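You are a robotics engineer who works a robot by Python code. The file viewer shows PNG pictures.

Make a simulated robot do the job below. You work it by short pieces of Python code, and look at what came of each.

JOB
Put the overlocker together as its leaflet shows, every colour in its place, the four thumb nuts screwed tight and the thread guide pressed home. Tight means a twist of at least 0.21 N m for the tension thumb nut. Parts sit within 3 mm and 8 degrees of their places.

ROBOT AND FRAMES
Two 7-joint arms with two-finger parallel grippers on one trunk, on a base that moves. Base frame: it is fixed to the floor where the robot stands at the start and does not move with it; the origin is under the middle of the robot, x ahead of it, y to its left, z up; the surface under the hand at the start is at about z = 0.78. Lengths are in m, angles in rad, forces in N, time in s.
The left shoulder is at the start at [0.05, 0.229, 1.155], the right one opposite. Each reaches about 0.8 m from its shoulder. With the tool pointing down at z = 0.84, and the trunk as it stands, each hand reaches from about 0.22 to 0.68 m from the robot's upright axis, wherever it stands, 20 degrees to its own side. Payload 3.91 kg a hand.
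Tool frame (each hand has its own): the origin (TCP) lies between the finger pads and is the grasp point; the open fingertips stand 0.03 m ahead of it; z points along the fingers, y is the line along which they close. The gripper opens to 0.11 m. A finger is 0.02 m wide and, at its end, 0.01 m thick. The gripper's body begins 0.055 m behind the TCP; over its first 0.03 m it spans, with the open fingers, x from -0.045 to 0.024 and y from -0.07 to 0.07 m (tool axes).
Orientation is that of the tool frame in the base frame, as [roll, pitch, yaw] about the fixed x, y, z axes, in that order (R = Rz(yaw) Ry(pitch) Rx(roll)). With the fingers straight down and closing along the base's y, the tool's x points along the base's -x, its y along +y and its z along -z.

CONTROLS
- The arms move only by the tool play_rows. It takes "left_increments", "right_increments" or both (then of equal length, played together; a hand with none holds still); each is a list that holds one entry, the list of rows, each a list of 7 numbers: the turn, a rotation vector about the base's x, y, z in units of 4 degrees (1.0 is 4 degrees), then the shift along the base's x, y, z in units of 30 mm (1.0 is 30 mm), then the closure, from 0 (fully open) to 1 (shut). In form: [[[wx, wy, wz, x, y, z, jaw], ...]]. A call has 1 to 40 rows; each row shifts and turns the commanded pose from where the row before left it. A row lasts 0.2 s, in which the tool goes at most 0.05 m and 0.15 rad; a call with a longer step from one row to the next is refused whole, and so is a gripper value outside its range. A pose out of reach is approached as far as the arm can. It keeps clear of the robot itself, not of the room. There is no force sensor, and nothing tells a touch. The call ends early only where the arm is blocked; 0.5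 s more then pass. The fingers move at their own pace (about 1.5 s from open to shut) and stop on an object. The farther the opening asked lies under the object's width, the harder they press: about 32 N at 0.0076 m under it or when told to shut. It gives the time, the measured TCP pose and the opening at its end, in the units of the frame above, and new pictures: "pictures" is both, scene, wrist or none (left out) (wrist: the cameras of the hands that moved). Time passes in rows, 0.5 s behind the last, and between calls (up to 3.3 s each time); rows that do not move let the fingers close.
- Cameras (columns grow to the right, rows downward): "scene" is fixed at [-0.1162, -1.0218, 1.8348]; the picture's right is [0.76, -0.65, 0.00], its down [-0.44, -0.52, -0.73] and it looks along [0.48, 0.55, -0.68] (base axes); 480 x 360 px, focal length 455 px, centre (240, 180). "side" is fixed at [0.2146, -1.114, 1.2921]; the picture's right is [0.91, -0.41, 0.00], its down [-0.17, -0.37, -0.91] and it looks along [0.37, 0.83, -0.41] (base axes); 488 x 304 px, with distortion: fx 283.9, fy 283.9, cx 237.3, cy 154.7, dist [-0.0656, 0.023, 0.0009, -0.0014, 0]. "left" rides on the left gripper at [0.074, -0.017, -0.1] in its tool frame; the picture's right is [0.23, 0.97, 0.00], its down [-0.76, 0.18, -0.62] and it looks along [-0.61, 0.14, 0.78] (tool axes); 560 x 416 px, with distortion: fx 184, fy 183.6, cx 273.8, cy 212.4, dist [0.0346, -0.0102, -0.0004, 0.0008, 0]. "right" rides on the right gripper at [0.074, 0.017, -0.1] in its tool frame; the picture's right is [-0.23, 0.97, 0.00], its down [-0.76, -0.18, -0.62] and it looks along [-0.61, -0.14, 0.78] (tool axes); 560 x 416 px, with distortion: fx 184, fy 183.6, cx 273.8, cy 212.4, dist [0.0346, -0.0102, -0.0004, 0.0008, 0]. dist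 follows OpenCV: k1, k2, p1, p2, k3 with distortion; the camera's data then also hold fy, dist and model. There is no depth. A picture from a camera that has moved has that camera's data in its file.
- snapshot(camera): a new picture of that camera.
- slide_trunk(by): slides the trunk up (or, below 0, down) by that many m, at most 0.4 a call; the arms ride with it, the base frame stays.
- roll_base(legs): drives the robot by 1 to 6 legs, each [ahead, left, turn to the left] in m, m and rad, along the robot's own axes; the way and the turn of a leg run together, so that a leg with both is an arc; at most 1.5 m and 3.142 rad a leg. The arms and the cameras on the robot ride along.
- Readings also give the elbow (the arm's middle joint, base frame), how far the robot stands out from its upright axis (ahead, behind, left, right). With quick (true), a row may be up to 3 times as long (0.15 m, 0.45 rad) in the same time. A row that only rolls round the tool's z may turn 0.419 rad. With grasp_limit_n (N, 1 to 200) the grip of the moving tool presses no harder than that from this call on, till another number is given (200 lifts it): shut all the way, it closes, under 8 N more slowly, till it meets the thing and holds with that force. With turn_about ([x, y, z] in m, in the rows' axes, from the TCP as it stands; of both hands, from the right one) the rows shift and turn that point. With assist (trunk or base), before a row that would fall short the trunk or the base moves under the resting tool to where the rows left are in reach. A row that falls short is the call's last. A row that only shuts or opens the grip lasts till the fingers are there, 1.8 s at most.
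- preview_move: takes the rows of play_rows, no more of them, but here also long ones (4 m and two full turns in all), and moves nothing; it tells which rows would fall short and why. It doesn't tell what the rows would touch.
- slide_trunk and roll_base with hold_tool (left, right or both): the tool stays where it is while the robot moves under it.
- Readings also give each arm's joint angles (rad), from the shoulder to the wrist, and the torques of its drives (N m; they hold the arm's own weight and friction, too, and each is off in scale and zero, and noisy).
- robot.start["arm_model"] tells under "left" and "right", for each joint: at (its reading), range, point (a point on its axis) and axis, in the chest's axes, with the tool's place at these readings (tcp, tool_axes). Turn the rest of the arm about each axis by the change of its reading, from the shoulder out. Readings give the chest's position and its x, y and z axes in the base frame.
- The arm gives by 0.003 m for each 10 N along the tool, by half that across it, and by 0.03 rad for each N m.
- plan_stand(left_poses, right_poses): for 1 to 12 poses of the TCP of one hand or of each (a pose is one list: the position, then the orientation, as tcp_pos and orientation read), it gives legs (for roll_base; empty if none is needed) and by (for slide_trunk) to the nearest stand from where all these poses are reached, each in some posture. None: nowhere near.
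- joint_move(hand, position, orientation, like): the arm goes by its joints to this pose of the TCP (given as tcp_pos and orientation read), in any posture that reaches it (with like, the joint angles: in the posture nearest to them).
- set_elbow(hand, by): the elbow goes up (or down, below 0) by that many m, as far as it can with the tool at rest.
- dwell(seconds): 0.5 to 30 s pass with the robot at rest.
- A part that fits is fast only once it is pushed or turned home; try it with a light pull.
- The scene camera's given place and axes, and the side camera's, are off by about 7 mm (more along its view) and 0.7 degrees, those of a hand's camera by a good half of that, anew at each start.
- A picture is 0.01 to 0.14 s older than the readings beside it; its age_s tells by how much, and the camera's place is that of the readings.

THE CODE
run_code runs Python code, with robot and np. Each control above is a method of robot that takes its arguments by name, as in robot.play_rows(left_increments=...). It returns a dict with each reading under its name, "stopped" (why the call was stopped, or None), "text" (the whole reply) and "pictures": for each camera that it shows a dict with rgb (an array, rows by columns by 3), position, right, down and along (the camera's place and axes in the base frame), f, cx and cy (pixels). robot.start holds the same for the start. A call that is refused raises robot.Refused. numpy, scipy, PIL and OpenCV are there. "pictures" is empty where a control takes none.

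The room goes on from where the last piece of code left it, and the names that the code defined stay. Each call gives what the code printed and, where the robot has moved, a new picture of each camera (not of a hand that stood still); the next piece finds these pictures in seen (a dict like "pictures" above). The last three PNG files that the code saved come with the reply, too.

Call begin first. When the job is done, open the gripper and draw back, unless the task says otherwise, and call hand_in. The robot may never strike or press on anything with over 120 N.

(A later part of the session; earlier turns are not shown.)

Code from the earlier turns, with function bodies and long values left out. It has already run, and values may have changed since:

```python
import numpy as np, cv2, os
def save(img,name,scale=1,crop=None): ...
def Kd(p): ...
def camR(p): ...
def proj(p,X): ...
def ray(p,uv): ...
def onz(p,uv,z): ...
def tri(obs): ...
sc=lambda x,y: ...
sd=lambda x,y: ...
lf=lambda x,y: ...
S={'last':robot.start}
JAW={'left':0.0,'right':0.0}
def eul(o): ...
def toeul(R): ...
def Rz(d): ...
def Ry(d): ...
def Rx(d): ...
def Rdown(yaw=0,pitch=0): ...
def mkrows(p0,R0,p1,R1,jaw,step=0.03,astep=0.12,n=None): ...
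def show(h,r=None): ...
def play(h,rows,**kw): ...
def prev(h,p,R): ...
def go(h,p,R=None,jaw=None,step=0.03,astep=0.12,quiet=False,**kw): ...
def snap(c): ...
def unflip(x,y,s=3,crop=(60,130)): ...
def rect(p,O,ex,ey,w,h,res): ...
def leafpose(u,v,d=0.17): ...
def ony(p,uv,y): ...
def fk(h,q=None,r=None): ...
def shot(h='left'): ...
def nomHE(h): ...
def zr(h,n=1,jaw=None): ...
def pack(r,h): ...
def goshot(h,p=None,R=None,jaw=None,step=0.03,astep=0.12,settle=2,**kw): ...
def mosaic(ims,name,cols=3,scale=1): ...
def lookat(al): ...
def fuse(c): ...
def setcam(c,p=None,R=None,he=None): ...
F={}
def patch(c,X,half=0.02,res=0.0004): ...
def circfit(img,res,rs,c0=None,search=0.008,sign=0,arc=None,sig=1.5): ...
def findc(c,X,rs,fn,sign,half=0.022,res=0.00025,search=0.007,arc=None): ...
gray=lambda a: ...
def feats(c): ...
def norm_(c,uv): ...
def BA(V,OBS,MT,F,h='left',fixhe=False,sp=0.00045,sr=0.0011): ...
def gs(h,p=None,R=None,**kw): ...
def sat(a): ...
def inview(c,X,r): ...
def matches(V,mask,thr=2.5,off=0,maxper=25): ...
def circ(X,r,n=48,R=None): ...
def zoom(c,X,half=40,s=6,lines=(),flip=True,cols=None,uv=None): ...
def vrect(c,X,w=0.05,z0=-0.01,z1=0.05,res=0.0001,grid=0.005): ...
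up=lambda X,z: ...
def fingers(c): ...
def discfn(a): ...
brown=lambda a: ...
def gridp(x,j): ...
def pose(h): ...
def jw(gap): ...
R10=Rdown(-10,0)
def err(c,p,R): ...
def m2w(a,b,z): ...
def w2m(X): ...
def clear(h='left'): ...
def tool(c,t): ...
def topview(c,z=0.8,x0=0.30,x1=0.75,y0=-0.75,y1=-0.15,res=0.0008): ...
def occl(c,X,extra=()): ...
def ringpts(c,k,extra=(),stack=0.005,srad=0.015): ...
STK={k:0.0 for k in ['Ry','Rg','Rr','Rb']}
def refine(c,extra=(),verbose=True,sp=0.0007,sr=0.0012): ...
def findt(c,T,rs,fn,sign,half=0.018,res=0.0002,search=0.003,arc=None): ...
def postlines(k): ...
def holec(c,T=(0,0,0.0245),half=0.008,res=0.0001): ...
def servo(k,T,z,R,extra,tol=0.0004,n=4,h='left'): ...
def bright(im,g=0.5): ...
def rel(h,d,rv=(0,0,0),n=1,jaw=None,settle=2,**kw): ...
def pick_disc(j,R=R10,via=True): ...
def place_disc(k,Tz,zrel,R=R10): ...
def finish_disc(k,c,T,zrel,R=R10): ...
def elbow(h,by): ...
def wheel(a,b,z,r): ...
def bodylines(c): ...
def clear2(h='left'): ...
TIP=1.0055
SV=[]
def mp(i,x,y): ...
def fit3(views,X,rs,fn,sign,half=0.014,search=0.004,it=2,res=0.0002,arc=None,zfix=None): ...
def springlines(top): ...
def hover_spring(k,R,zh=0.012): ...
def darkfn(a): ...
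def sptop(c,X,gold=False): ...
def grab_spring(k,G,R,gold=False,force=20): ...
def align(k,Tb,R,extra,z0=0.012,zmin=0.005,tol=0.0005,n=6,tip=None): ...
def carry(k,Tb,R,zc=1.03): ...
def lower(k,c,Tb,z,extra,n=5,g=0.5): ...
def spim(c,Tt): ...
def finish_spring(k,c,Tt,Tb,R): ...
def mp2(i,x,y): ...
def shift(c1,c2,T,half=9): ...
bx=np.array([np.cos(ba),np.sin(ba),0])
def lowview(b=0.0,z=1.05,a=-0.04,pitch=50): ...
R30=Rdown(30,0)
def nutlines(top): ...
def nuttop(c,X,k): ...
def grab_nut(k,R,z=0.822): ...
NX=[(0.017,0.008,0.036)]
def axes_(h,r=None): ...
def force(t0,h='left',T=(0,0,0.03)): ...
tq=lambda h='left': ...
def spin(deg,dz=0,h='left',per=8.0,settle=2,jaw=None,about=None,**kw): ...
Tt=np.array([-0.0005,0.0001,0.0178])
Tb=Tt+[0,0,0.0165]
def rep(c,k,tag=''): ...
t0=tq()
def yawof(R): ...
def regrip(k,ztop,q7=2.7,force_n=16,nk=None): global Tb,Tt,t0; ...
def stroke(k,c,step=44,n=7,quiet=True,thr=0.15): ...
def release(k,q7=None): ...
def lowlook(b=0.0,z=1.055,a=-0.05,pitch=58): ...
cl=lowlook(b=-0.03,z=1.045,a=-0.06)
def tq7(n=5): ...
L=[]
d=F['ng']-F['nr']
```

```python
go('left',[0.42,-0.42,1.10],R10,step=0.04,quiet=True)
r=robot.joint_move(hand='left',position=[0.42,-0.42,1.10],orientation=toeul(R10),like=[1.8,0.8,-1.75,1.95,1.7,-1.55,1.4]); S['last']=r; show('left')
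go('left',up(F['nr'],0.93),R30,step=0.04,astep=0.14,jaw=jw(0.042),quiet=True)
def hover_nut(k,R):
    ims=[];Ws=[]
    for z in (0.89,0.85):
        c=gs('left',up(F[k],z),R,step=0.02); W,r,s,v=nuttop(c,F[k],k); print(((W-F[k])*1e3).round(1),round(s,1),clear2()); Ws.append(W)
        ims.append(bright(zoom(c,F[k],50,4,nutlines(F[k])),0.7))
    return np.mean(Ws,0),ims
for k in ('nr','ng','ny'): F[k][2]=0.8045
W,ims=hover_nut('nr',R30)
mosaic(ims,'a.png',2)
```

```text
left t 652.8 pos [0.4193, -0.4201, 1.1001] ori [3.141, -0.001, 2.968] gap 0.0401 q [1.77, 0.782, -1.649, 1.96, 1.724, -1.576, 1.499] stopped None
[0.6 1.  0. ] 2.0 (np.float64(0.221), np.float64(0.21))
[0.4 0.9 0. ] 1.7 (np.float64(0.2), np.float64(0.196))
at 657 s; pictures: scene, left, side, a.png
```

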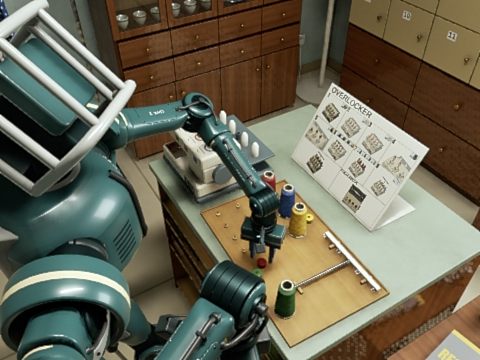

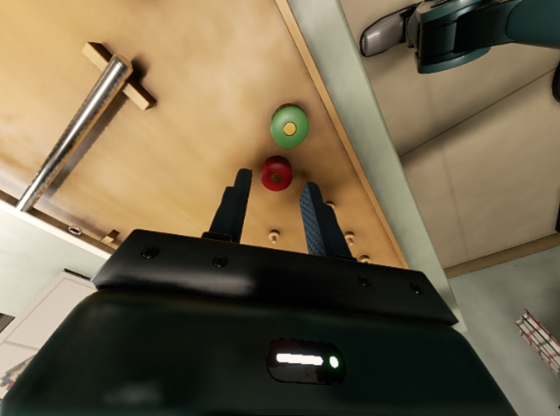

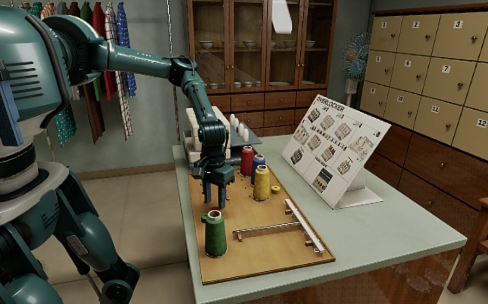

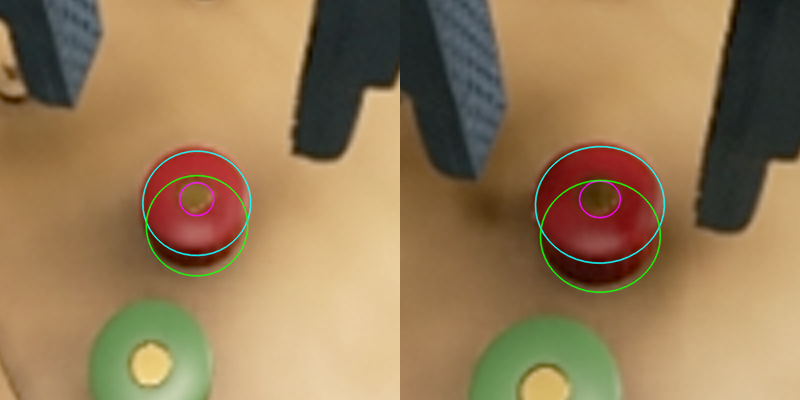

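```python
F['nr']=up(W,0.805)+R30@np.array([0.0002,0,0])
NH=0.0175
def start_nut(k,nk,yaw):
    global t0,Tt,Tb
    Rs=Rdown(yaw,0); p0,R0=pose('left')
    go('left',up(p0,1.075),R0,step=0.04,quiet=True)
    go('left',up(F[k],1.075),R30 if abs(yawof(R0)-30)<60 else R10,step=0.04,astep=0.14,quiet=True)
    c=refine(gs('left',None,None),NX,verbose=False)
    W,r,s,v=nuttop(c,tool(c,Tt),nk); T2=c['R'].T@(W-c['p']); print('Tt again',(T2*1e3).round(2),round(s,1))
    if s>1.2 and np.linalg.norm(T2-Tt)<0.0012: Tt=(Tt+T2)/2
    Tt[1]=0.0001; Tb=Tt+[0,0,NH]
    c=spin(np.degrees(2.7-c['q'][6]),per=8.4,settle=0); Rs=Rdown(yawof(c['R']),0)
    c=align(k,Tb,Rs,NX,z0=0.009,zmin=0.004,tol=0.0004)
    t0=tq()
    for i in range(9):
        e=tool(c,Tb)-up(F[k],TIP)
        c=refine(rel('left',[-0.4*e[0],-0.4*e[1],-0.0015],settle=1),NX,verbose=False); e,f,tw=rep(c,k,'dn')
        if f[2]<-3.5: break
    return c
def first_stroke(k,c):
    while c['q'][6]-np.radians(38)>-2.85:
        f,tw=force(t0); e=tool(c,Tb)-up(F[k],TIP)
        dz=float(np.clip(-(f[2]+4.5)*0.0003,-0.0016,0.001))
        if e[2]>-0.003: c=rel('left',[-0.5*e[0],-0.5*e[1],0],settle=0)
        c=refine(spin(-38,dz=dz,about=c['R']@Tb,settle=1),NX,verbose=False); e,f,tw=rep(c,k,'turn')
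        if abs(tw)>0.2 or S['last']['stopped']: break
    return c
Tt,im1=grab_nut('nr',R30)
c=start_nut('Rr','nr',100)
c=first_stroke('Rr',c)
mosaic(im1+[bright(zoom(c,tool(c,Tt),25,7,nutlines(tool(c,Tt))),0.6)],'a.png',4,0.8)
```

```text
nut off [ 0.7 -0.3  0. ] 1.4 hand (array([ 1.1, -0.2, -0.5]), array([ 1. ,  2. , -2.3]))
gap 0.0266 Tt [ 0.68  0.02 16.37] 1.2
Tt again [ 0.86 -0.41 16.37] 1.9
  e [-0.17  0.81 -0.54] [-1.  -2.4 -0.1]
  e [0.03 0.77 1.23] [-0.4 -2.   0.1]
  e [ 0.21 -0.79 -0.64] [-0.9 -2.1  0.1]
  e [0.79 0.13 0.35] [-1.4 -2.6  0.7]
  e [-0.55 -0.27  0.4 ] [-0.5 -1.5  0.2]
  e [ 0.01  0.8  -0.88] [-0.9 -2.6 -0.1]
dn q7 2.71 pos [-0.3 -0.5  2.7] F [ 0.3  0.1 -1.2] tw -0.01 gap 0.0266 tilt [ 3. -0.] 
dn q7 2.71 pos [ 0.1 -0.8  1.4] F [ 0.5 -0.  -1.3] tw -0.06 gap 0.0266 tilt [ 3. -1.] 
dn q7 2.71 pos [ 0.1 -0.6 -0.8] F [ 0.3 -0.4 -0.9] tw -0.01 gap 0.0266 tilt [ 2. -1.] 
dn q7 2.707 pos [ 0.7  0.2 -2.2] F [ 0.4  0.1 -0.5] tw 0.01 gap 0.0266 tilt [ 2. -1.] 
dn q7 2.71 pos [ 0.3 -0.1 -3.6] F [0.6 0.1 1.5] tw -0.01 gap 0.0266 tilt [4. 1.] 
dn q7 2.709 pos [ 0.   0.  -4.2] F [ 0.2 -0.3 -2.7] tw -0.06 gap 0.0266 tilt [3. 1.] 
dn q7 2.709 pos [ 0.   0.1 -4.1] F [ 0.9 -0.8 -7.3] tw 0.0 gap 0.0266 tilt [4. 0.] 
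turn q7 2.049 pos [ 0.1  0.  -4.4] F [-0.1 -0.4 -2.6] tw -0.08 gap 0.0266 tilt [2. 3.] 
turn q7 1.384 pos [ 0. -0. -4.] F [ 0.  -0.6 -4.7] tw -0.07 gap 0.0266 tilt [ 3. -1.] 
turn q7 0.719 pos [-0.4  0.3 -4.7] F [-0.6 -1.  -4.8] tw -0.07 gap 0.0266 tilt [ 5. -2.] 
turn q7 0.054 pos [-0.3  0.3 -5. ] F [ 1.3 -0.9 -4.9] tw -0.06 gap 0.0266 tilt [ 1. -3.] 
turn q7 -0.607 pos [-0.4  0.4 -5.1] F [-0.5 -0.5 -2.4] tw -0.06 gap 0.0266 tilt [ 1. -4.] 
turn q7 -1.272 pos [-0.1 -0.2 -5.2] F [-0.2 -0.6 -4.9] tw -0.07 gap 0.0266 tilt [-2. -1.] 
turn q7 -1.934 pos [-0.2  0.2 -4.4] F [-0.6  0.1 -4.5] tw -0.08 gap 0.0266 tilt [-2.  0.] 
turn q7 -2.594 pos [-0.2  0.  -5.3] F [ 0.3 -0.8 -5. ] tw -0.09 gap 0.0266 tilt [-2.  2.]
at 690 s; pictures: scene, left, side, a.png
```

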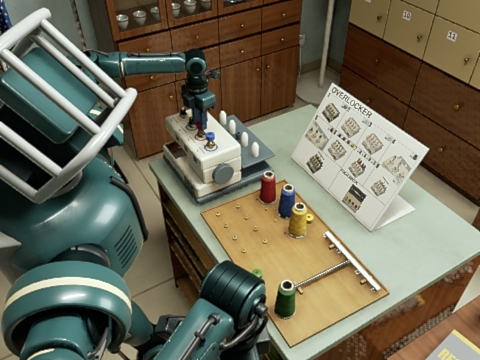

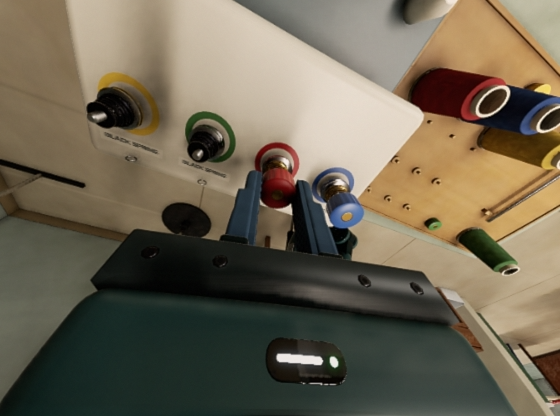

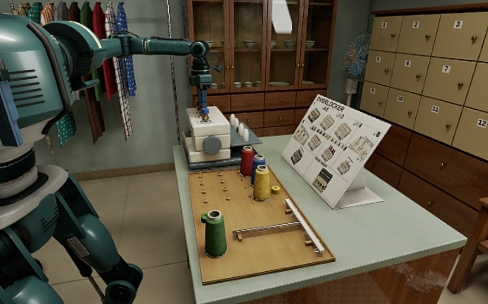

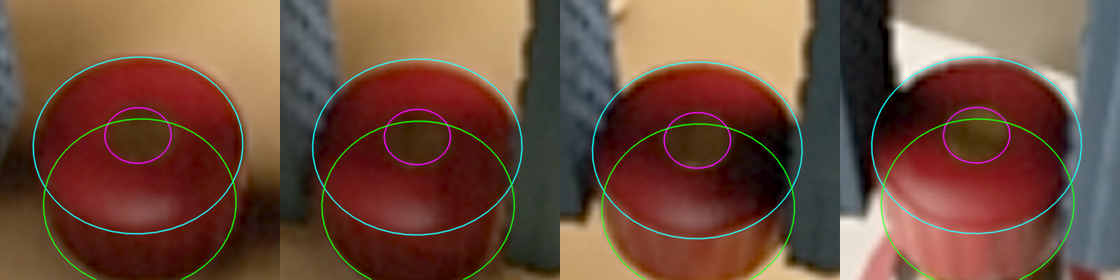

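```python
Z7=0.10
def stroke(k,c,step=30,thr=0.17):
    L=[]; q=c['q'][6]; dz=0
    while q-np.radians(step)>-2.9:
        n=int(np.ceil(step/8.0))
        r=play('left',[[0,0,-step/n/4,0,0,(dz-0.0008*step/360)/n/0.03,1.0] for _ in range(n)],turn_about=[float(x) for x in pose('left')[1]@Tb])
        f,_=force(t0); tw=r['left_joint torques'][6]-Z7; q=r['left_joint angles'][6]; L.append('%.2f/%.0f'%(tw,f[2]))
        dz=float(np.clip(-(f[2]+1.5)*0.00015,-0.0006,0.0006))
        if tw<-thr or r['stopped']: break
    c=refine(rel('left',[0,0,0],settle=0),NX,verbose=False)
    print(' twist/Fz',' '.join(L),'depth %.1f'%((tool(c,Tb)[2]-TIP)*1e3),r['stopped'] or ''); return c,tw<-thr
def tighten(k,target=0.36,n=30):
    global t0
    play('left',zr('left',4,1.0),grasp_limit_n=200); L=[]; hits=0
    for i in range(n):
        r=play('left',[[0,0,-2/4,0,0,0,1.0]]); tw=Z7-r['left_joint torques'][6]; L.append(round(tw,2))
        hits+=tw>=target
        if hits>=2 or r['stopped'] or r['left_joint angles'][6]<-2.9: break
    print(' tighten',L,'q7',r['left_joint angles'][6],'gap',r['left_finger_gap']); return hits>=2
def run_down(k,c,ztop0):
    for s in range(6):
        c,co=regrip(k,max(ztop0-0.0007*s,1.0128))
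        c,done=stroke(k,c)
        if done: return c,True
    return c,False
c,done=run_down('Rr',c,1.0155)
if done:
    c,co=regrip('Rr',1.0128,q7=min(c['q'][6]+1.2,2.7),force_n=200); print(tighten('Rr'))
save(bright(zoom(co,up(F['Rr'],1.015),30,7,nutlines(up(F['Rr'],1.015))),0.6),'a.png')
```

```text
regrip Tt [-0.5  0.1 17.5] t0 [4.17 6.42 6.84 1.34 0.03 0.25 0.1 ]
closed q7 2.702 pos [ 0.  -0.  -6.5] F [-0.1 -0.1  0.4] tw 0.01 gap 0.0271 tilt [ 1. -2.] 
 twist/Fz -0.03/1 -0.04/1 -0.03/1 -0.05/-1 -0.04/-1 -0.02/1 -0.07/-2 -0.01/-2 -0.01/-2 -0.03/-2 depth -7.4 
regrip Tt [-0.1  0.1 18.5] t0 [4.1  7.82 6.91 1.11 0.02 0.29 0.09]
closed q7 2.702 pos [-0.  -0.  -7.2] F [-0.5 -0.4 -0.1] tw 0.02 gap 0.0261 tilt [-2. -1.] 
 twist/Fz -0.03/2 -0.04/-1 0.04/1 -0.03/-2 -0.06/1 -0.08/-3 -0.04/-2 -0.07/0 -0.06/-0 -0.03/-4 depth -8.2 
regrip Tt [ 0.5  0.  17.9] t0 [4.06 9.88 7.08 0.91 0.06 0.24 0.09]
closed q7 2.698 pos [ 0.1 -0.  -7.9] F [ 0.1 -0.3 -0.7] tw 0.01 gap 0.0272 tilt [ 5. -1.] 
 twist/Fz -0.06/-1 -0.04/-2 -0.02/-3 -0.03/-2 -0.08/0 -0.07/-2 -0.04/-1 -0.04/0 -0.05/-1 -0.05/-3 depth -8.8 
regrip Tt [-0.2  0.  17.8] t0 [4.18 9.1  6.92 0.93 0.07 0.26 0.07]
closed q7 2.7 pos [ 0.  -0.  -8.6] F [-0.2 -0.2 -0.1] tw 0.01 gap 0.027 tilt [ 0. -0.] 
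 twist/Fz -0.08/-0 -0.06/-1 -0.06/1 -0.07/-1 -0.07/-2 -0.12/-2 -0.14/-2 -0.16/-1 -0.08/-1 -0.23/-1 depth -9.5 
regrip Tt [-0.2  0.  17.1] t0 [3.67 9.5  6.9  0.79 0.03 0.16 0.14]
closed q7 -1.326 pos [-0.   0.1 -9.2] F [ 1.1 -1.5 -2.2] tw -0.15 gap 0.0261 tilt [-1.  6.] 
 tighten [0.27, 0.15, 0.29, 0.29, 0.33, 0.29, 0.28, 0.34, 0.3, 0.28, 0.33, 0.25, 0.24, 0.34, 0.23, 0.31, 0.36, 0.33, 0.37] q7 -1.983 gap 0.0261
True
at 801 s; pictures: scene, left, side, a.png
```

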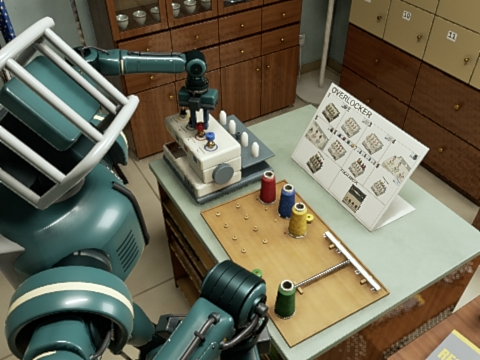

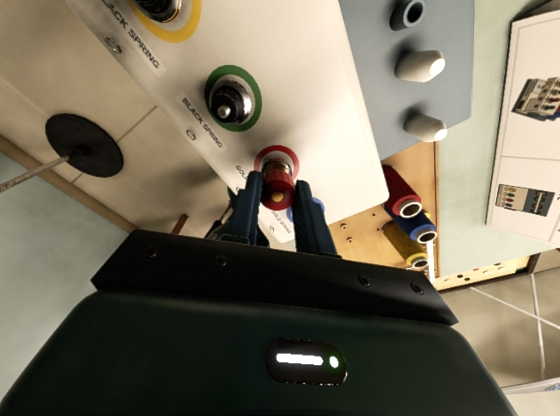

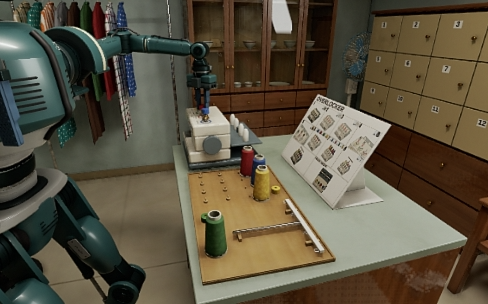

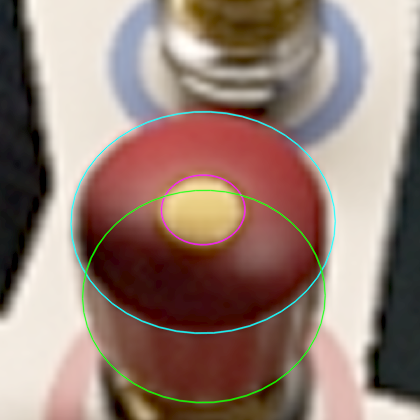

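```python
STK['Rr']=0.052
c=release('Rr')
go('left',[0.48,-0.30,1.075],R10,step=0.04,jaw=jw(0.042),quiet=True)
F['ng']=np.array([0.4000,-0.4734,0.805])
Rg_=Rdown(-10,0)
print('to rim',(F['ng']-np.array([0.3236,-0.6799,0]))@bx, 'cone',Rg_.T@(F['cg']-F['ng']))
go('left',up(F['ng'],0.93),Rg_,step=0.04,astep=0.14); 
W,ims=hover_nut('ng',Rg_)
mosaic(ims,'a.png',2)
```

```text
to rim 0.033696768975880184 cone [-0.0063 -0.1251 -0.0924]
left t 810.4 pos [0.4025, -0.4745, 0.9263] ori [-3.139, 0.001, 2.972] gap 0.042 q [1.005, 0.545, -1.236, 1.808, 1.107, -1.693, 1.484] stopped None
[0.4 0.8 0. ] 2.0 (np.float64(0.134), np.float64(0.155))
[0.3 0.2 0. ] 1.8 (np.float64(0.128), np.float64(0.158))
at 812 s; pictures: scene, left, side, a.png
```

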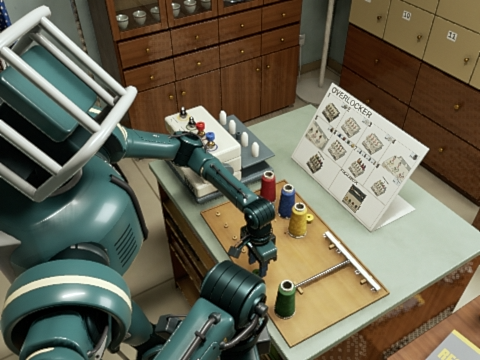

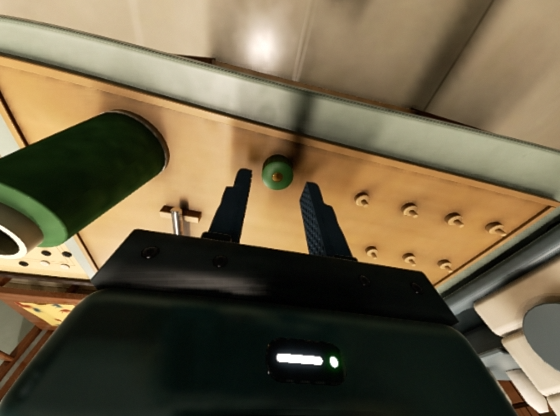

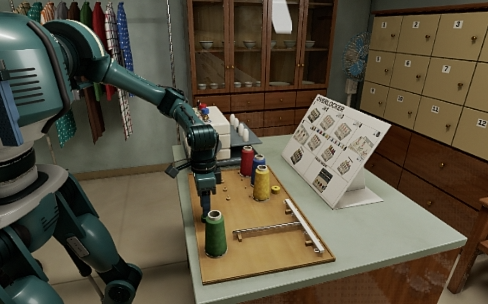

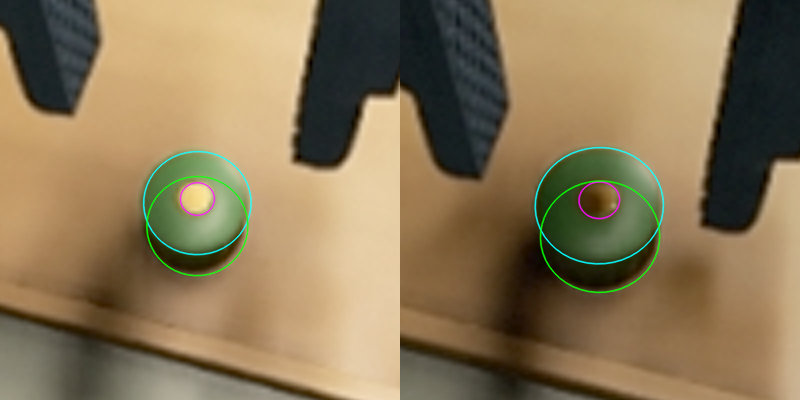

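```python
F['ng']=up(W,0.805)
Tt,im1=grab_nut('ng',Rg_)
c=start_nut('Rg','ng',100)
c=first_stroke('Rg',c)
mosaic(im1+[bright(zoom(c,tool(c,Tt),25,7,nutlines(tool(c,Tt))),0.6)],'a.png',4,0.8)
```

```text
nut off [ 1.  -0.1  0. ] 1.8 hand (array([1.1, 0.2, 1.7]), array([-2.2, -2.7,  5.4]))
gap 0.0268 Tt [ 0.22  0.09 18.78] 1.7
Tt again [ 0.5  -0.04 18.78] 1.8
  e [ 0.12 -0.16 -0.03] [ 4.1 -2.2 -0.6]
  e [ 0.18 -0.22  0.52] [ 4.2 -1.4 -0.7]
dn q7 2.709 pos [ 0.2 -0.2  5.2] F [ 0.4 -0.3 -0.7] tw -0.01 gap 0.0268 tilt [2. 4.] 
dn q7 2.709 pos [ 0.2 -0.1  3.3] F [ 0.3 -0.3 -0.8] tw 0.01 gap 0.0268 tilt [1. 4.] 
dn q7 2.707 pos [-0.  -0.1  2.2] F [ 0.2 -0.7 -0.8] tw -0.05 gap 0.0268 tilt [2. 4.] 
dn q7 2.709 pos [-0.3  0.2  1.3] F [ 0.4  0.1 -0.6] tw 0.02 gap 0.0268 tilt [1. 4.] 
dn q7 2.71 pos [-0.4 -0.5 -0.1] F [ 0.2 -0.7 -0.6] tw 0.0 gap 0.0268 tilt [1. 5.] 
dn q7 2.707 pos [-0.6  0.5 -1.9] F [ 0.3 -0.1 -0.4] tw -0.01 gap 0.0268 tilt [1. 4.] 
dn q7 2.709 pos [-0.4  0.3 -4.2] F [ 0.5 -1.  -1. ] tw -0.06 gap 0.0268 tilt [1. 5.] 
dn q7 2.707 pos [-0.4  0.3 -5.2] F [ 2.4 -0.7  1.4] tw 0.03 gap 0.0266 tilt [-2.  5.] 
dn q7 2.707 pos [-0.7  0.4 -5.6] F [ 1.9 -1.7 -1.8] tw -0.01 gap 0.0266 tilt [-1.  6.] 
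turn q7 2.039 pos [ 0.1  0.6 -5.7] F [ 1.6 -1.9 -3.6] tw -0.04 gap 0.0266 tilt [2. 5.] 
turn q7 1.374 pos [ 0.4  0.4 -5.1] F [ 3.1 -2.8 -5.2] tw -0.05 gap 0.0266 tilt [2. 2.] 
turn q7 0.71 pos [ 0.9  0.3 -5.1] F [ 2.8 -1.9 -3.7] tw -0.04 gap 0.0266 tilt [-1. -1.] 
turn q7 0.047 pos [ 1.   0.  -6.2] F [ 2.  -1.9 -5.7] tw -0.06 gap 0.0266 tilt [-2. -1.] 
turn q7 -0.613 pos [ 0.6 -0.5 -6.8] F [ 2.5 -2.1 -3.3] tw -0.06 gap 0.0266 tilt [-2.  0.] 
turn q7 -1.274 pos [-0.1 -0.8 -6.3] F [ 2.  -1.9 -5.7] tw -0.07 gap 0.0266 tilt [-0.  2.] 
turn q7 -1.936 pos [-0.5 -0.5 -5.9] F [ 2.8 -3.  -5.4] tw -0.05 gap 0.0266 tilt [-2.  3.] 
turn q7 -2.602 pos [-0.8 -0.2 -6.2] F [ 2.4 -2.7 -1.8] tw -0.07 gap 0.0266 tilt [2. 3.]
at 844 s; pictures: scene, left, side, a.png
```

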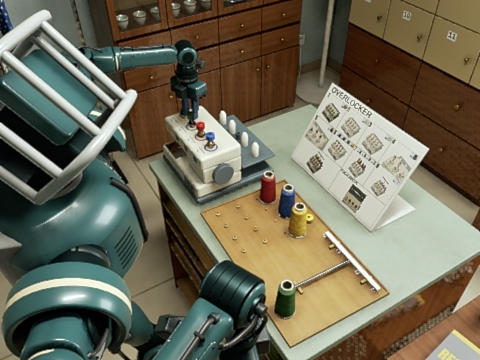

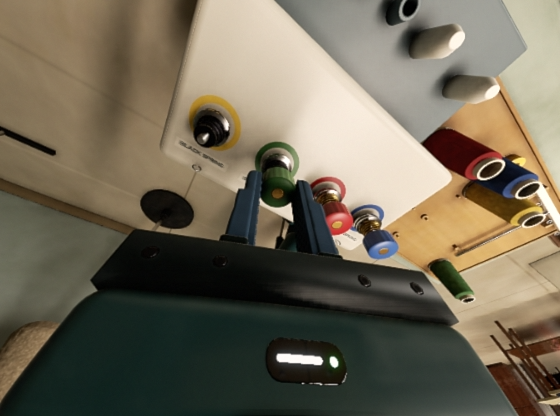

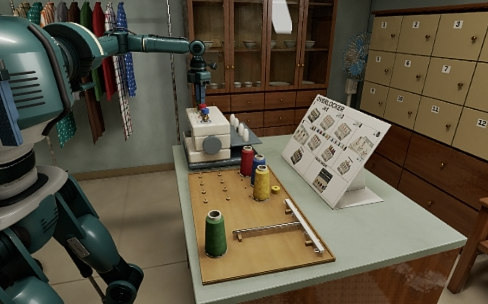

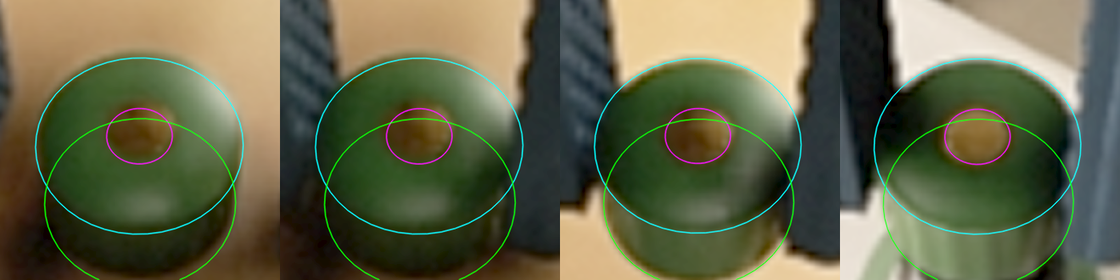

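```python
c,done=run_down('Rg',c,1.0155)
if done:
    c,co=regrip('Rg',1.0128,q7=min(c['q'][6]+1.6,2.7),force_n=200); print(tighten('Rg',n=40))
save(bright(zoom(co,up(F['Rg'],1.015),30,7,nutlines(up(F['Rg'],1.015))),0.6),'a.png')
```

```text
regrip Tt [-0.2  0.  17.3] t0 [3.48 7.81 6.93 0.88 0.08 0.25 0.09]
closed q7 2.704 pos [ 0.  -0.1 -6.5] F [-0.  -0.  -0.2] tw 0.05 gap 0.0264 tilt [ 3. -3.] 
 twist/Fz -0.03/0 -0.03/2 -0.04/-0 -0.01/-2 -0.05/0 -0.08/-0 -0.05/-2 -0.04/-2 -0.04/-1 -0.07/-3 depth -7.1 
regrip Tt [-0.4 -0.  18. ] t0 [3.16 8.34 6.85 0.85 0.08 0.25 0.1 ]
closed q7 2.697 pos [ 0.  -0.1 -7.2] F [-0.   0.1  0.1] tw 0.01 gap 0.0272 tilt [ 1. -5.] 
 twist/Fz -0.03/1 -0.03/-2 -0.04/-2 -0.05/-1 -0.04/1 -0.01/-2 -0.04/0 -0.05/-1 0.04/-0 -0.02/-2 depth -7.7 
regrip Tt [-0.3 -0.  18.1] t0 [3.21 8.91 6.84 0.84 0.09 0.26 0.09]
closed q7 2.7 pos [-0.  -0.  -7.9] F [-0.1  0.3  0.7] tw 0.01 gap 0.0271 tilt [-1. -2.] 
 twist/Fz 0.05/3 -0.04/1 -0.03/1 -0.04/2 -0.06/-1 -0.04/-1 -0.04/1 -0.02/-1 -0.03/-1 -0.03/-2 depth -8.5 
regrip Tt [-0.4 -0.1 18.4] t0 [3.42 8.76 6.85 0.77 0.05 0.29 0.12]
closed q7 2.704 pos [ 0.1  0.  -8.6] F [-0.2  0.  -0. ] tw -0.03 gap 0.0258 tilt [4. 1.] 
 twist/Fz -0.05/-1 -0.06/-2 -0.05/0 -0.10/-2 -0.07/-1 -0.12/-1 -0.16/1 -0.17/-2 -0.27/-2 depth -8.8 
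regrip Tt [-0.3 -0.1 18. ] t0 [3.69 8.59 6.84 0.92 0.02 0.2  0.08]
closed q7 -0.412 pos [-0.1 -0.  -9.2] F [-1.  -0.4 -0.8] tw 0.04 gap 0.027 tilt [-4. -2.] 
 tighten [0.27, 0.26, 0.27, 0.29, 0.29, 0.29, 0.33, 0.29, 0.29, 0.26, 0.33, 0.33, 0.28, 0.28, 0.24, 0.21, 0.2, 0.21, 0.19, 0.09, 0.23, 0.31, 0.34, 0.32, 0.3, 0.32, 0.34, 0.36, 0.32, 0.35, 0.32, 0.39] q7 -1.508 gap 0.0257
True
at 962 s; pictures: scene, left, side, a.png
```

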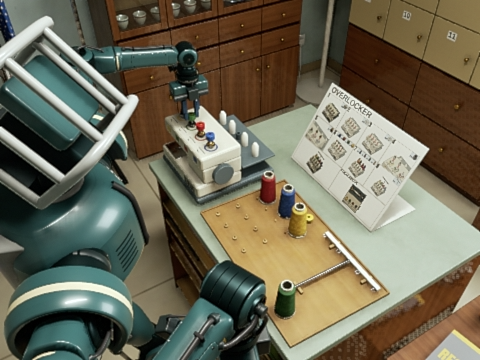

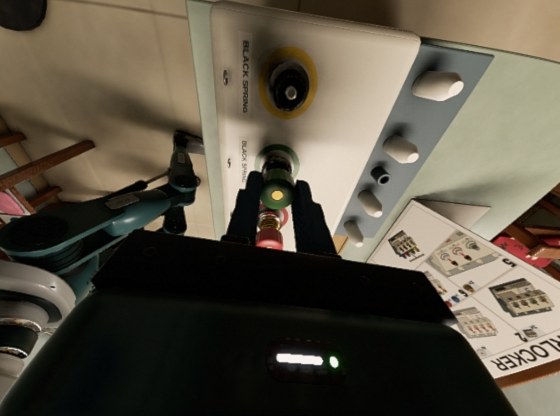

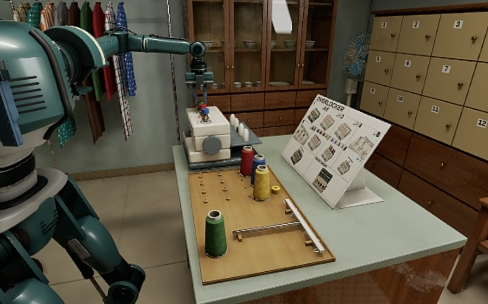

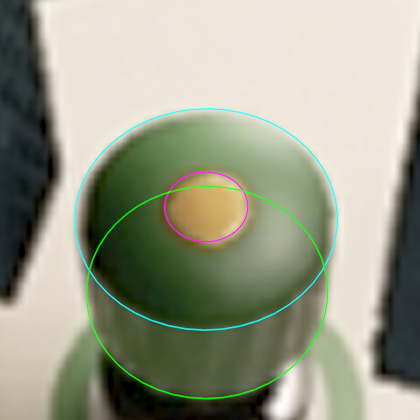

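```python
STK['Rg']=0.052
c=release('Rg')
go('left',[0.52,-0.28,1.08],R10,step=0.04,jaw=jw(0.042),quiet=True)
r=robot.roll_base(legs=[[0.06,0.018,0.0]]); S['last']=r; print(r['robot x, y, heading'],r['stopped'])
YV=[gs('left',[0.72,-0.43,0.96],Rdown(-22,0),step=0.04),gs('left',[0.68,-0.47,0.95],Rdown(-80,0),astep=0.14),gs('left',[0.70,-0.43,0.95],Rdown(30,0),astep=0.14)]; show('left')
F['ny'][2]=0.805; vs=[];Ws=[]
for c in YV+[SV[2],SV[3],SV[5]]:
    W,r,s,v=findc(c,F['ny'],[0.0138],lambda a:a[...,1]-a[...,2],0,half=0.02,search=0.003,res=0.0002); W2,_,s2,v2=nuttop(c,F['ny'],'ny'); print((W2-F['ny'])*1e3,round(s2,1)); vs.append(v2); Ws.append(W2)
mosaic(vs,'a.png',6)
mosaic([c['rgb'][:260,60:500] for c in YV],'b.png',3,1.2)
```

```text
[0.0381, -0.3772, -0.501] None
left t 977.5 pos [0.6989, -0.4305, 0.9507] ori [3.142, -0.001, -2.617] gap 0.0418 q [1.169, 0.475, -1.026, 0.927, 1.077, -1.621, 1.368] stopped None
[-1.0137 -0.5017  0.    ] 2.4
[1.0752 1.0396 0.    ] 2.5
[-0.8011  0.5995  0.    ] 2.5
[-0.5975  0.2807  0.    ] 2.3
[ 0.4977 -0.1851  0.    ] 2.5
[-0.7814  0.9019  0.    ] 1.9
at 978 s; pictures: scene, right, left, side, a.png, b.png
```

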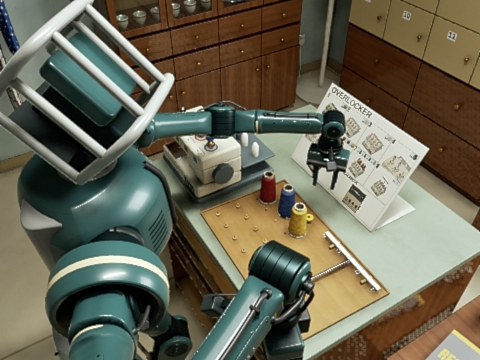

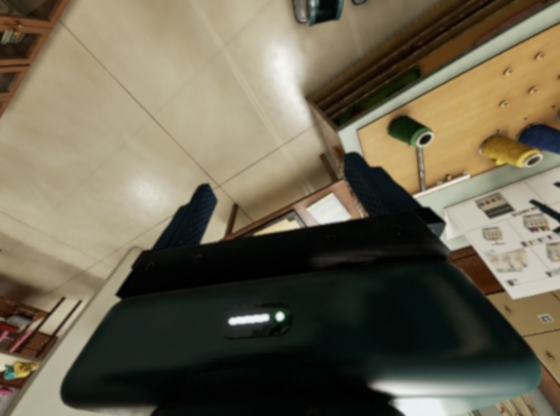

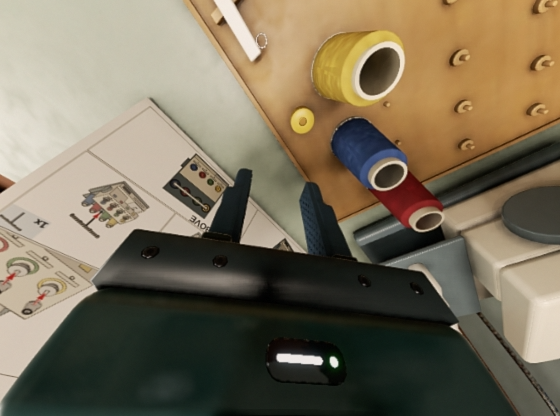

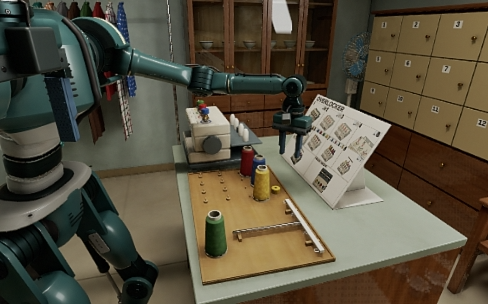

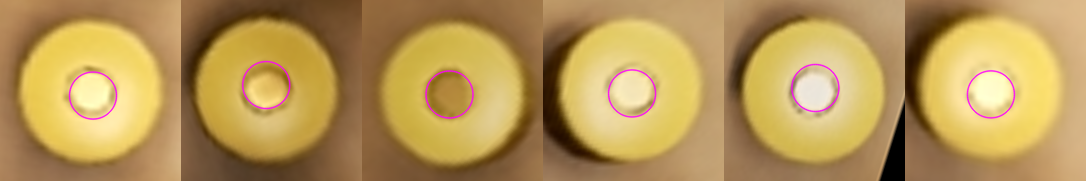

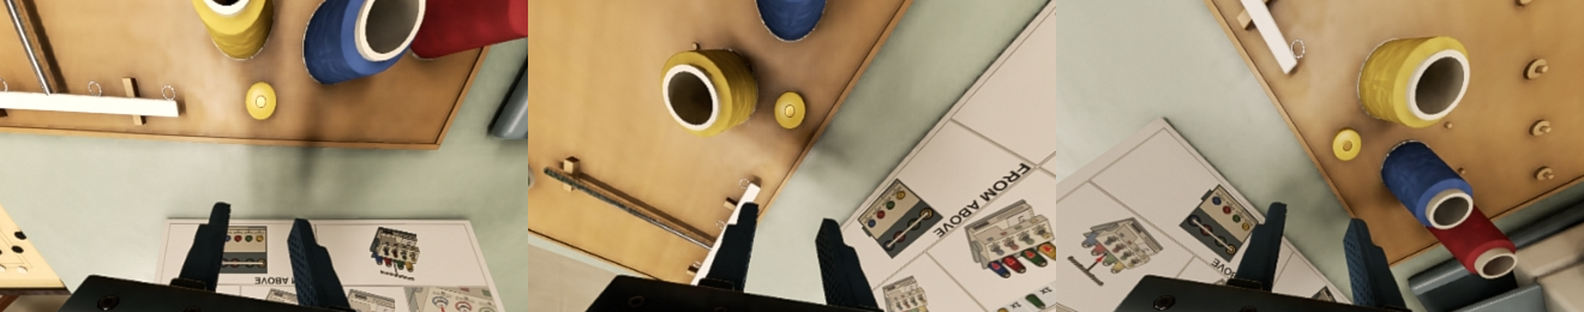

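```python
F['ny']=np.array([0.6618,-0.4215,0.805])
def bodyclear(p,R,cones=('cy','cb','cr','cg')):
    out={}
    for k in cones:
        t=R.T@(up(F[k],0.88)-p); d=np.hypot(max(t[0]-0.024,-0.045-t[0],0),max(abs(t[1])-0.06,0)); out[k]=round((d-0.0215)*1e3,1)
    return out
for y in (-16,-19,-22,-25,-28):
    R=Rdown(y,0); print(y,bodyclear(F['ny']-R@[0.0035,0,0],R))
Ry_=Rdown(-22,0); G=up(F['ny'],0.823)-Ry_@[0.0035,0,0]
go('left',up(G,0.95),Ry_,astep=0.14,quiet=True); elbow('left',0.04)
c=gs('left',up(G,0.88),Ry_,step=0.02); c=gs('left',up(G,0.85),Ry_,step=0.01); print(err(c,up(G,0.85),Ry_),bodyclear(c['p'],c['R']),clear2())
save(bright(zoom(c,F['ny'],60,5,nutlines(F['ny'])),0.7),'a.png')
```

```text
-16 {'cy': np.float64(12.6), 'cb': np.float64(4.6), 'cr': np.float64(73.0), 'cg': np.float64(249.6)}
-19 {'cy': np.float64(11.2), 'cb': np.float64(7.6), 'cr': np.float64(74.0), 'cg': np.float64(248.2)}
-22 {'cy': np.float64(9.7), 'cb': np.float64(10.5), 'cr': np.float64(75.2), 'cg': np.float64(246.9)}
-25 {'cy': np.float64(8.1), 'cb': np.float64(13.2), 'cr': np.float64(76.7), 'cg': np.float64(245.9)}
-28 {'cy': np.float64(6.3), 'cb': np.float64(15.8), 'cr': np.float64(78.4), 'cg': np.float64(245.0)}
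elbow [0.4926, -0.1743, 1.1719] [1.304, 0.635, -1.414, 1.171, 1.379, -1.484, 0.649]
(array([-0.3,  0.1, -0.9]), array([ 2.2, -0.2, -0.2])) {'cy': np.float64(9.4), 'cb': np.float64(10.2), 'cr': np.float64(75.0), 'cg': np.float64(246.7)} (np.float64(0.168), np.float64(0.154))
at 983 s; pictures: scene, left, side, a.png
```

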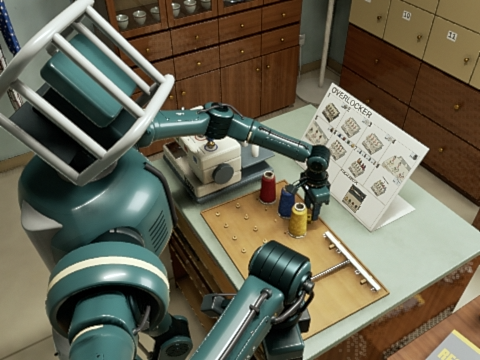

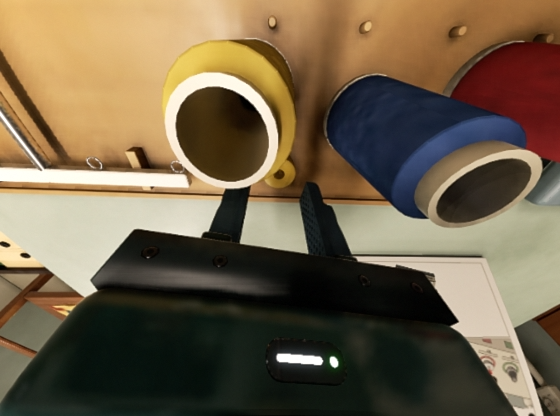

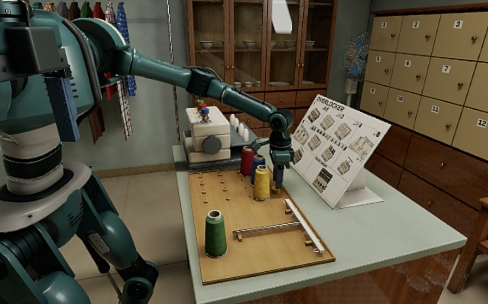

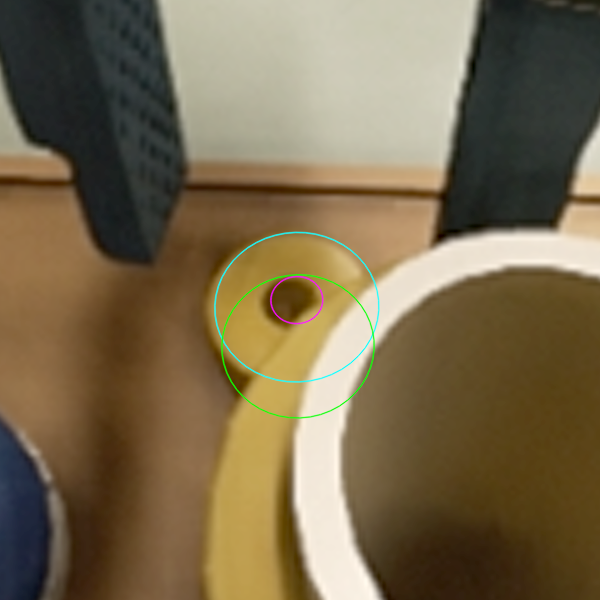

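```python
c0=rel('left',up(G,0.8228)-c['p']+Ry_@[0,0.0006,0],n=5); print(err(c0,G,Ry_))
r=play('left',zr('left',4,1.0),grasp_limit_n=30,pictures='wrist'); cg=fuse(pack(r,'left'))
p=(c0['p']+cg['p'])/2; Tt=cg['R'].T@(F['ny']-p); Tt[1]=0; print('Tt from places',Tt*1e3,cg['gap'])
rel('left',[0,0,0.04],n=5,settle=0); ch=rel('left',[0,0,0.10],n=3,settle=1)
ch2=gs('left',[0.60,-0.25,1.075],R10,step=0.04)
vs=[]
for x in (ch,ch2):
    W,r,s,v=nuttop(x,tool(x,Tt),'ny'); print(x['R'].T@(W-x['p'])*1e3,s,x['gap']); vs.append(bright(zoom(x,tool(x,Tt),25,8,nutlines(tool(x,Tt))),0.6))
mosaic(vs,'a.png',2)
```

```text
(array([-0.8, -0.6,  1. ]), array([ 2.1,  0.3, -1.4]))
Tt from places [ 3.2217  0.     19.2523] 0.026
[ 3.53    0.3983 19.2512] 2.4938220742979054 0.026
[ 3.4492  0.4848 19.251 ] 2.4768224530573635 0.026
at 991 s; pictures: scene, left, side, a.png
```

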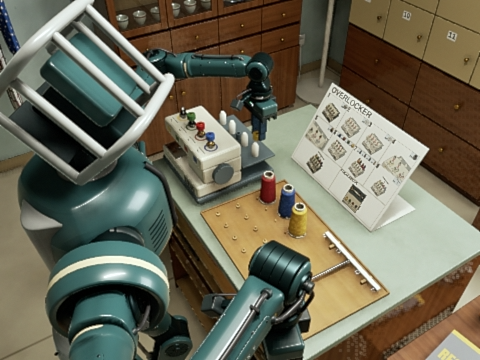

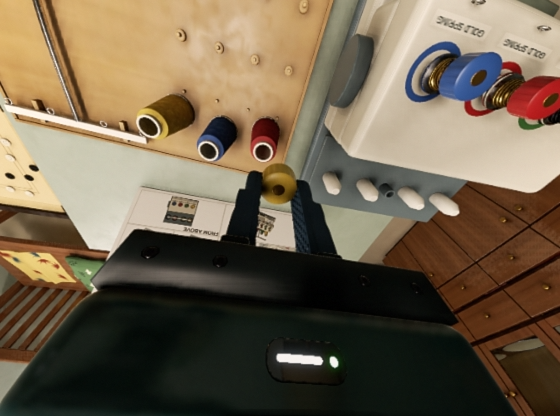

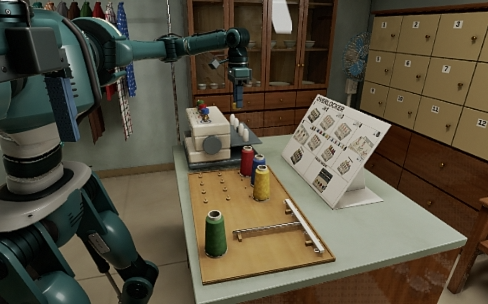

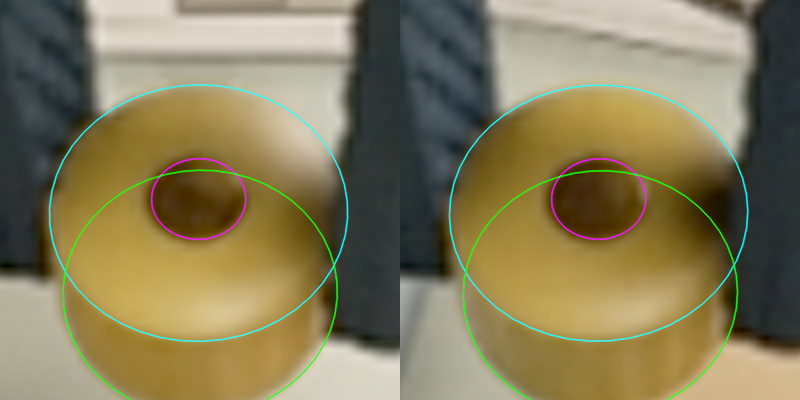

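```python
Tt=np.array([0.0034,0.0002,0.0192])
r=robot.roll_base(legs=[[-0.06,-0.018,0.0]]); S['last']=r; print(r['robot x, y, heading'],r['stopped'])
c=start_nut('Ry','ny',100)
c=first_stroke('Ry',c)
save(bright(zoom(c,tool(c,Tt),25,7,nutlines(tool(c,Tt))),0.6),'a.png')
```

```text
[-0.0205, -0.3643, -0.503] None
Tt again [ 3.08  0.61 19.2 ] 3.2
  e [0.04 0.9  0.45] [ 1.1  2.5 -2.8]
  e [ 0.56  0.4  -0.2 ] [ 1.3  2.5 -2.6]
  e [ 0.45 -0.2   0.04] [ 0.6  2.2 -2.4]
  e [ 0.43 -0.24 -0.94] [ 1.   2.6 -2.1]
  e [-0.45  0.4  -0.09] [ 0.8  1.9 -1.8]
  e [ 0.35 -0.18 -0.24] [ 0.5  1.8 -2.3]
dn q7 2.697 pos [ 0.6 -0.2  3.2] F [ 0.1 -0.1 -0.3] tw -0.01 gap 0.026 tilt [-2.  1.] 
dn q7 2.697 pos [ 0.6 -0.2  1.8] F [-0.1  0.1  0.5] tw -0.01 gap 0.026 tilt [-2.  1.] 
dn q7 2.697 pos [0.1 0.2 0.5] F [ 0.1  0.6 -0.3] tw 0.01 gap 0.026 tilt [-2.  1.] 
dn q7 2.698 pos [-0.1 -0.6 -1.3] F [-0.1  0.2  0.2] tw -0.08 gap 0.026 tilt [-3.  1.] 
dn q7 2.697 pos [-0.8  0.1 -3.6] F [-0.4  0.5  1.5] tw -0.02 gap 0.026 tilt [-3.  2.] 
dn q7 2.693 pos [-0.7  0.3 -4.5] F [0.6 0.7 0.5] tw -0.06 gap 0.026 tilt [-3. -0.] 
dn q7 2.695 pos [-0.8  0.4 -5.6] F [ 2.3 -0.5 -2.3] tw -0.06 gap 0.026 tilt [-4.  1.] 
dn q7 2.695 pos [-0.9  0.4 -5.6] F [ 1.9 -0.6 -4. ] tw 0.05 gap 0.026 tilt [-3.  1.] 
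turn q7 2.03 pos [-0.2  0.7 -5.3] F [ 0.8 -0.2 -3.3] tw -0.05 gap 0.026 tilt [0. 0.] 
turn q7 1.365 pos [ 0.3  0.7 -5.3] F [ 0.8 -0.2 -3.1] tw -0.09 gap 0.026 tilt [-1. -0.] 
turn q7 0.703 pos [ 0.7  0.6 -5.2] F [ 1.6 -1.2 -5.2] tw -0.07 gap 0.026 tilt [-2.  2.] 
turn q7 0.052 pos [ 1.9  0.2 -5.9] F [-1.7 -0.4 -5.1] tw -0.09 gap 0.026 tilt [4. 2.] 
turn q7 -0.606 pos [ 1.7 -0.7 -6.8] F [ 1.5  0.9 -5.9] tw -0.06 gap 0.0259 tilt [6. 0.] 
turn q7 -1.265 pos [ 0.3 -0.8 -6. ] F [ 1.2  2.5 -2.3] tw -0.08 gap 0.0259 tilt [-0.  1.] 
turn q7 -1.927 pos [-0.3 -0.7 -5.6] F [ 2.2  1.2 -4.7] tw -0.11 gap 0.0259 tilt [1. 1.] 
turn q7 -2.597 pos [-0.6 -0.4 -6.5] F [ 2.3  0.8 -4.3] tw -0.07 gap 0.0259 tilt [ 1. -1.]
at 1020 s; pictures: scene, right, left, side, a.png
```

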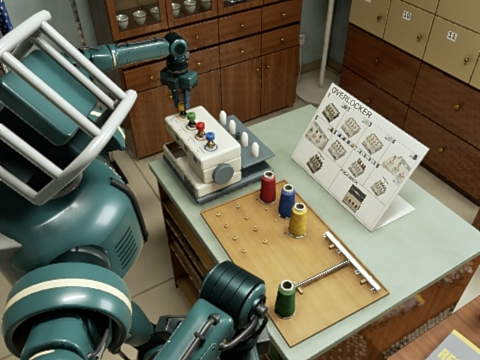

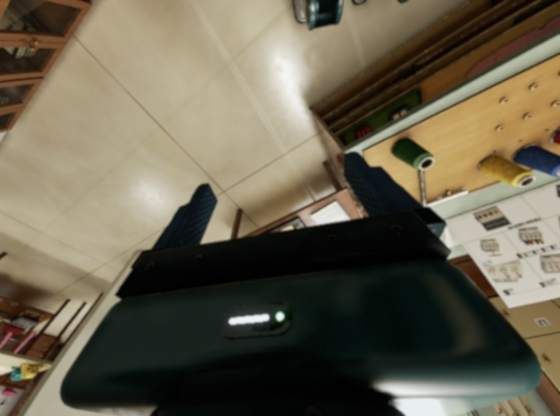

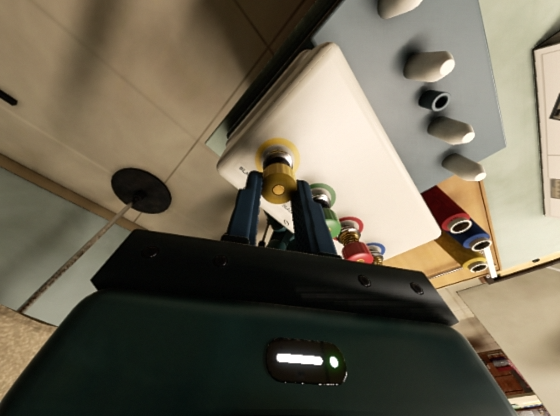

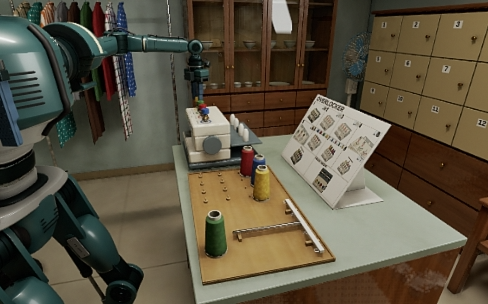

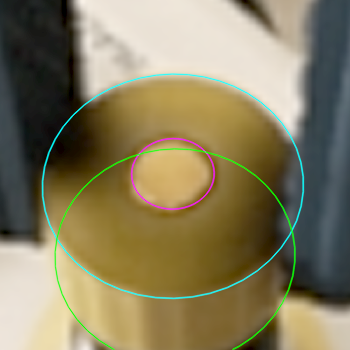

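```python
c,done=run_down('Ry',c,1.0155)
if done:
    c,co=regrip('Ry',1.0128,q7=min(c['q'][6]+1.6,2.7),force_n=200); print(tighten('Ry',n=40))
    STK['Ry']=0.052
    c=release('Ry')
    cl=lowlook(b=0.0,z=1.05,a=-0.06,pitch=56); show('left')
    mosaic([bright(vrect(cl,up(F[k],0.965),0.04,0.0,0.06,res=0.000125),0.7) for k in STK],'a.png',4)
```

```text
regrip Tt [-0.1 -0.  18.1] t0 [2.94 7.95 6.49 0.83 0.09 0.29 0.08]
closed q7 2.691 pos [ 0.   0.  -6.5] F [-0.2 -0.   0.6] tw 0.0 gap 0.0271 tilt [3. 0.] 
 twist/Fz 0.00/1 -0.04/-2 -0.06/-1 0.00/-1 -0.03/0 -0.03/1 -0.03/-2 -0.03/-1 -0.04/-1 0.01/-3 depth -7.3 
regrip Tt [ 0.2  0.  17.6] t0 [ 2.68 10.08  6.84  0.97  0.    0.25  0.15]
closed q7 2.698 pos [ 0.1  0.1 -7.2] F [-0.1  0.1 -0.9] tw -0.03 gap 0.0264 tilt [3. 5.] 
 twist/Fz -0.03/-1 -0.04/-0 -0.06/1 -0.05/-3 -0.06/-2 -0.04/-1 -0.05/-1 -0.05/0 0.03/-3 -0.04/-3 depth -8.0 
regrip Tt [-0.2  0.  17.8] t0 [ 2.73 10.63  6.64  0.54  0.05  0.25  0.06]
closed q7 2.702 pos [ 0.  -0.  -7.9] F [-2.1 -2.2 -0.3] tw 0.01 gap 0.0267 tilt [ 1. -1.] 
 twist/Fz -0.05/-1 -0.08/-1 -0.04/1 -0.05/-4 -0.03/-2 -0.05/1 -0.05/-0 -0.05/0 -0.05/-4 -0.02/-1 depth -8.5 
regrip Tt [-0.2  0.1 18.3] t0 [2.75 9.34 6.63 0.55 0.07 0.26 0.11]
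closed q7 2.705 pos [ 0.  -0.  -8.6] F [-0.  -0.   0.4] tw 0.01 gap 0.0269 tilt [ 3. -3.] 
 twist/Fz -0.05/-2 -0.06/1 -0.06/-1 -0.05/-0 -0.08/-2 -0.11/-2 -0.10/-2 -0.18/-1 depth -9.1 
regrip Tt [-0.4 -0.  18.6] t0 [ 3.07 10.42  6.42  0.64  0.07  0.23  0.08]
closed q7 0.133 pos [ 0.   0.  -9.2] F [-0.1 -0.4  0.5] tw 0.02 gap 0.0269 tilt [1. 1.] 
 tighten [0.15, 0.18, 0.2, 0.18, 0.19, 0.24, 0.19, 0.22, 0.18, 0.22, 0.18, 0.23, 0.21, 0.25, 0.25, 0.24, 0.22, 0.26, 0.23, 0.25, 0.23, 0.22, 0.3, 0.26, 0.25, 0.24, 0.24, 0.28, 0.19, 0.31, 0.31, 0.27, 0.29, 0.3, 0.3, 0.3, 0.29, 0.31, 0.31, 0.32] q7 -1.251 gap 0.0269
False
refine {'Rb': 16, 'Rg': 39, 'Rr': 39, 'Ry': 40} dp [-0.23 -0.26 -0.85] dr [ 0.4  0.4 -0.3] res 0.17
left t 1146.9 pos [0.4826, -0.0073, 1.0508] ori [-3.134, 0.974, 2.974] gap 0.1103 q [1.417, 2.372, -1.812, 2.267, 0.805, -0.33, 0.735] stopped None
at 1147 s; pictures: scene, left, side, a.png
```

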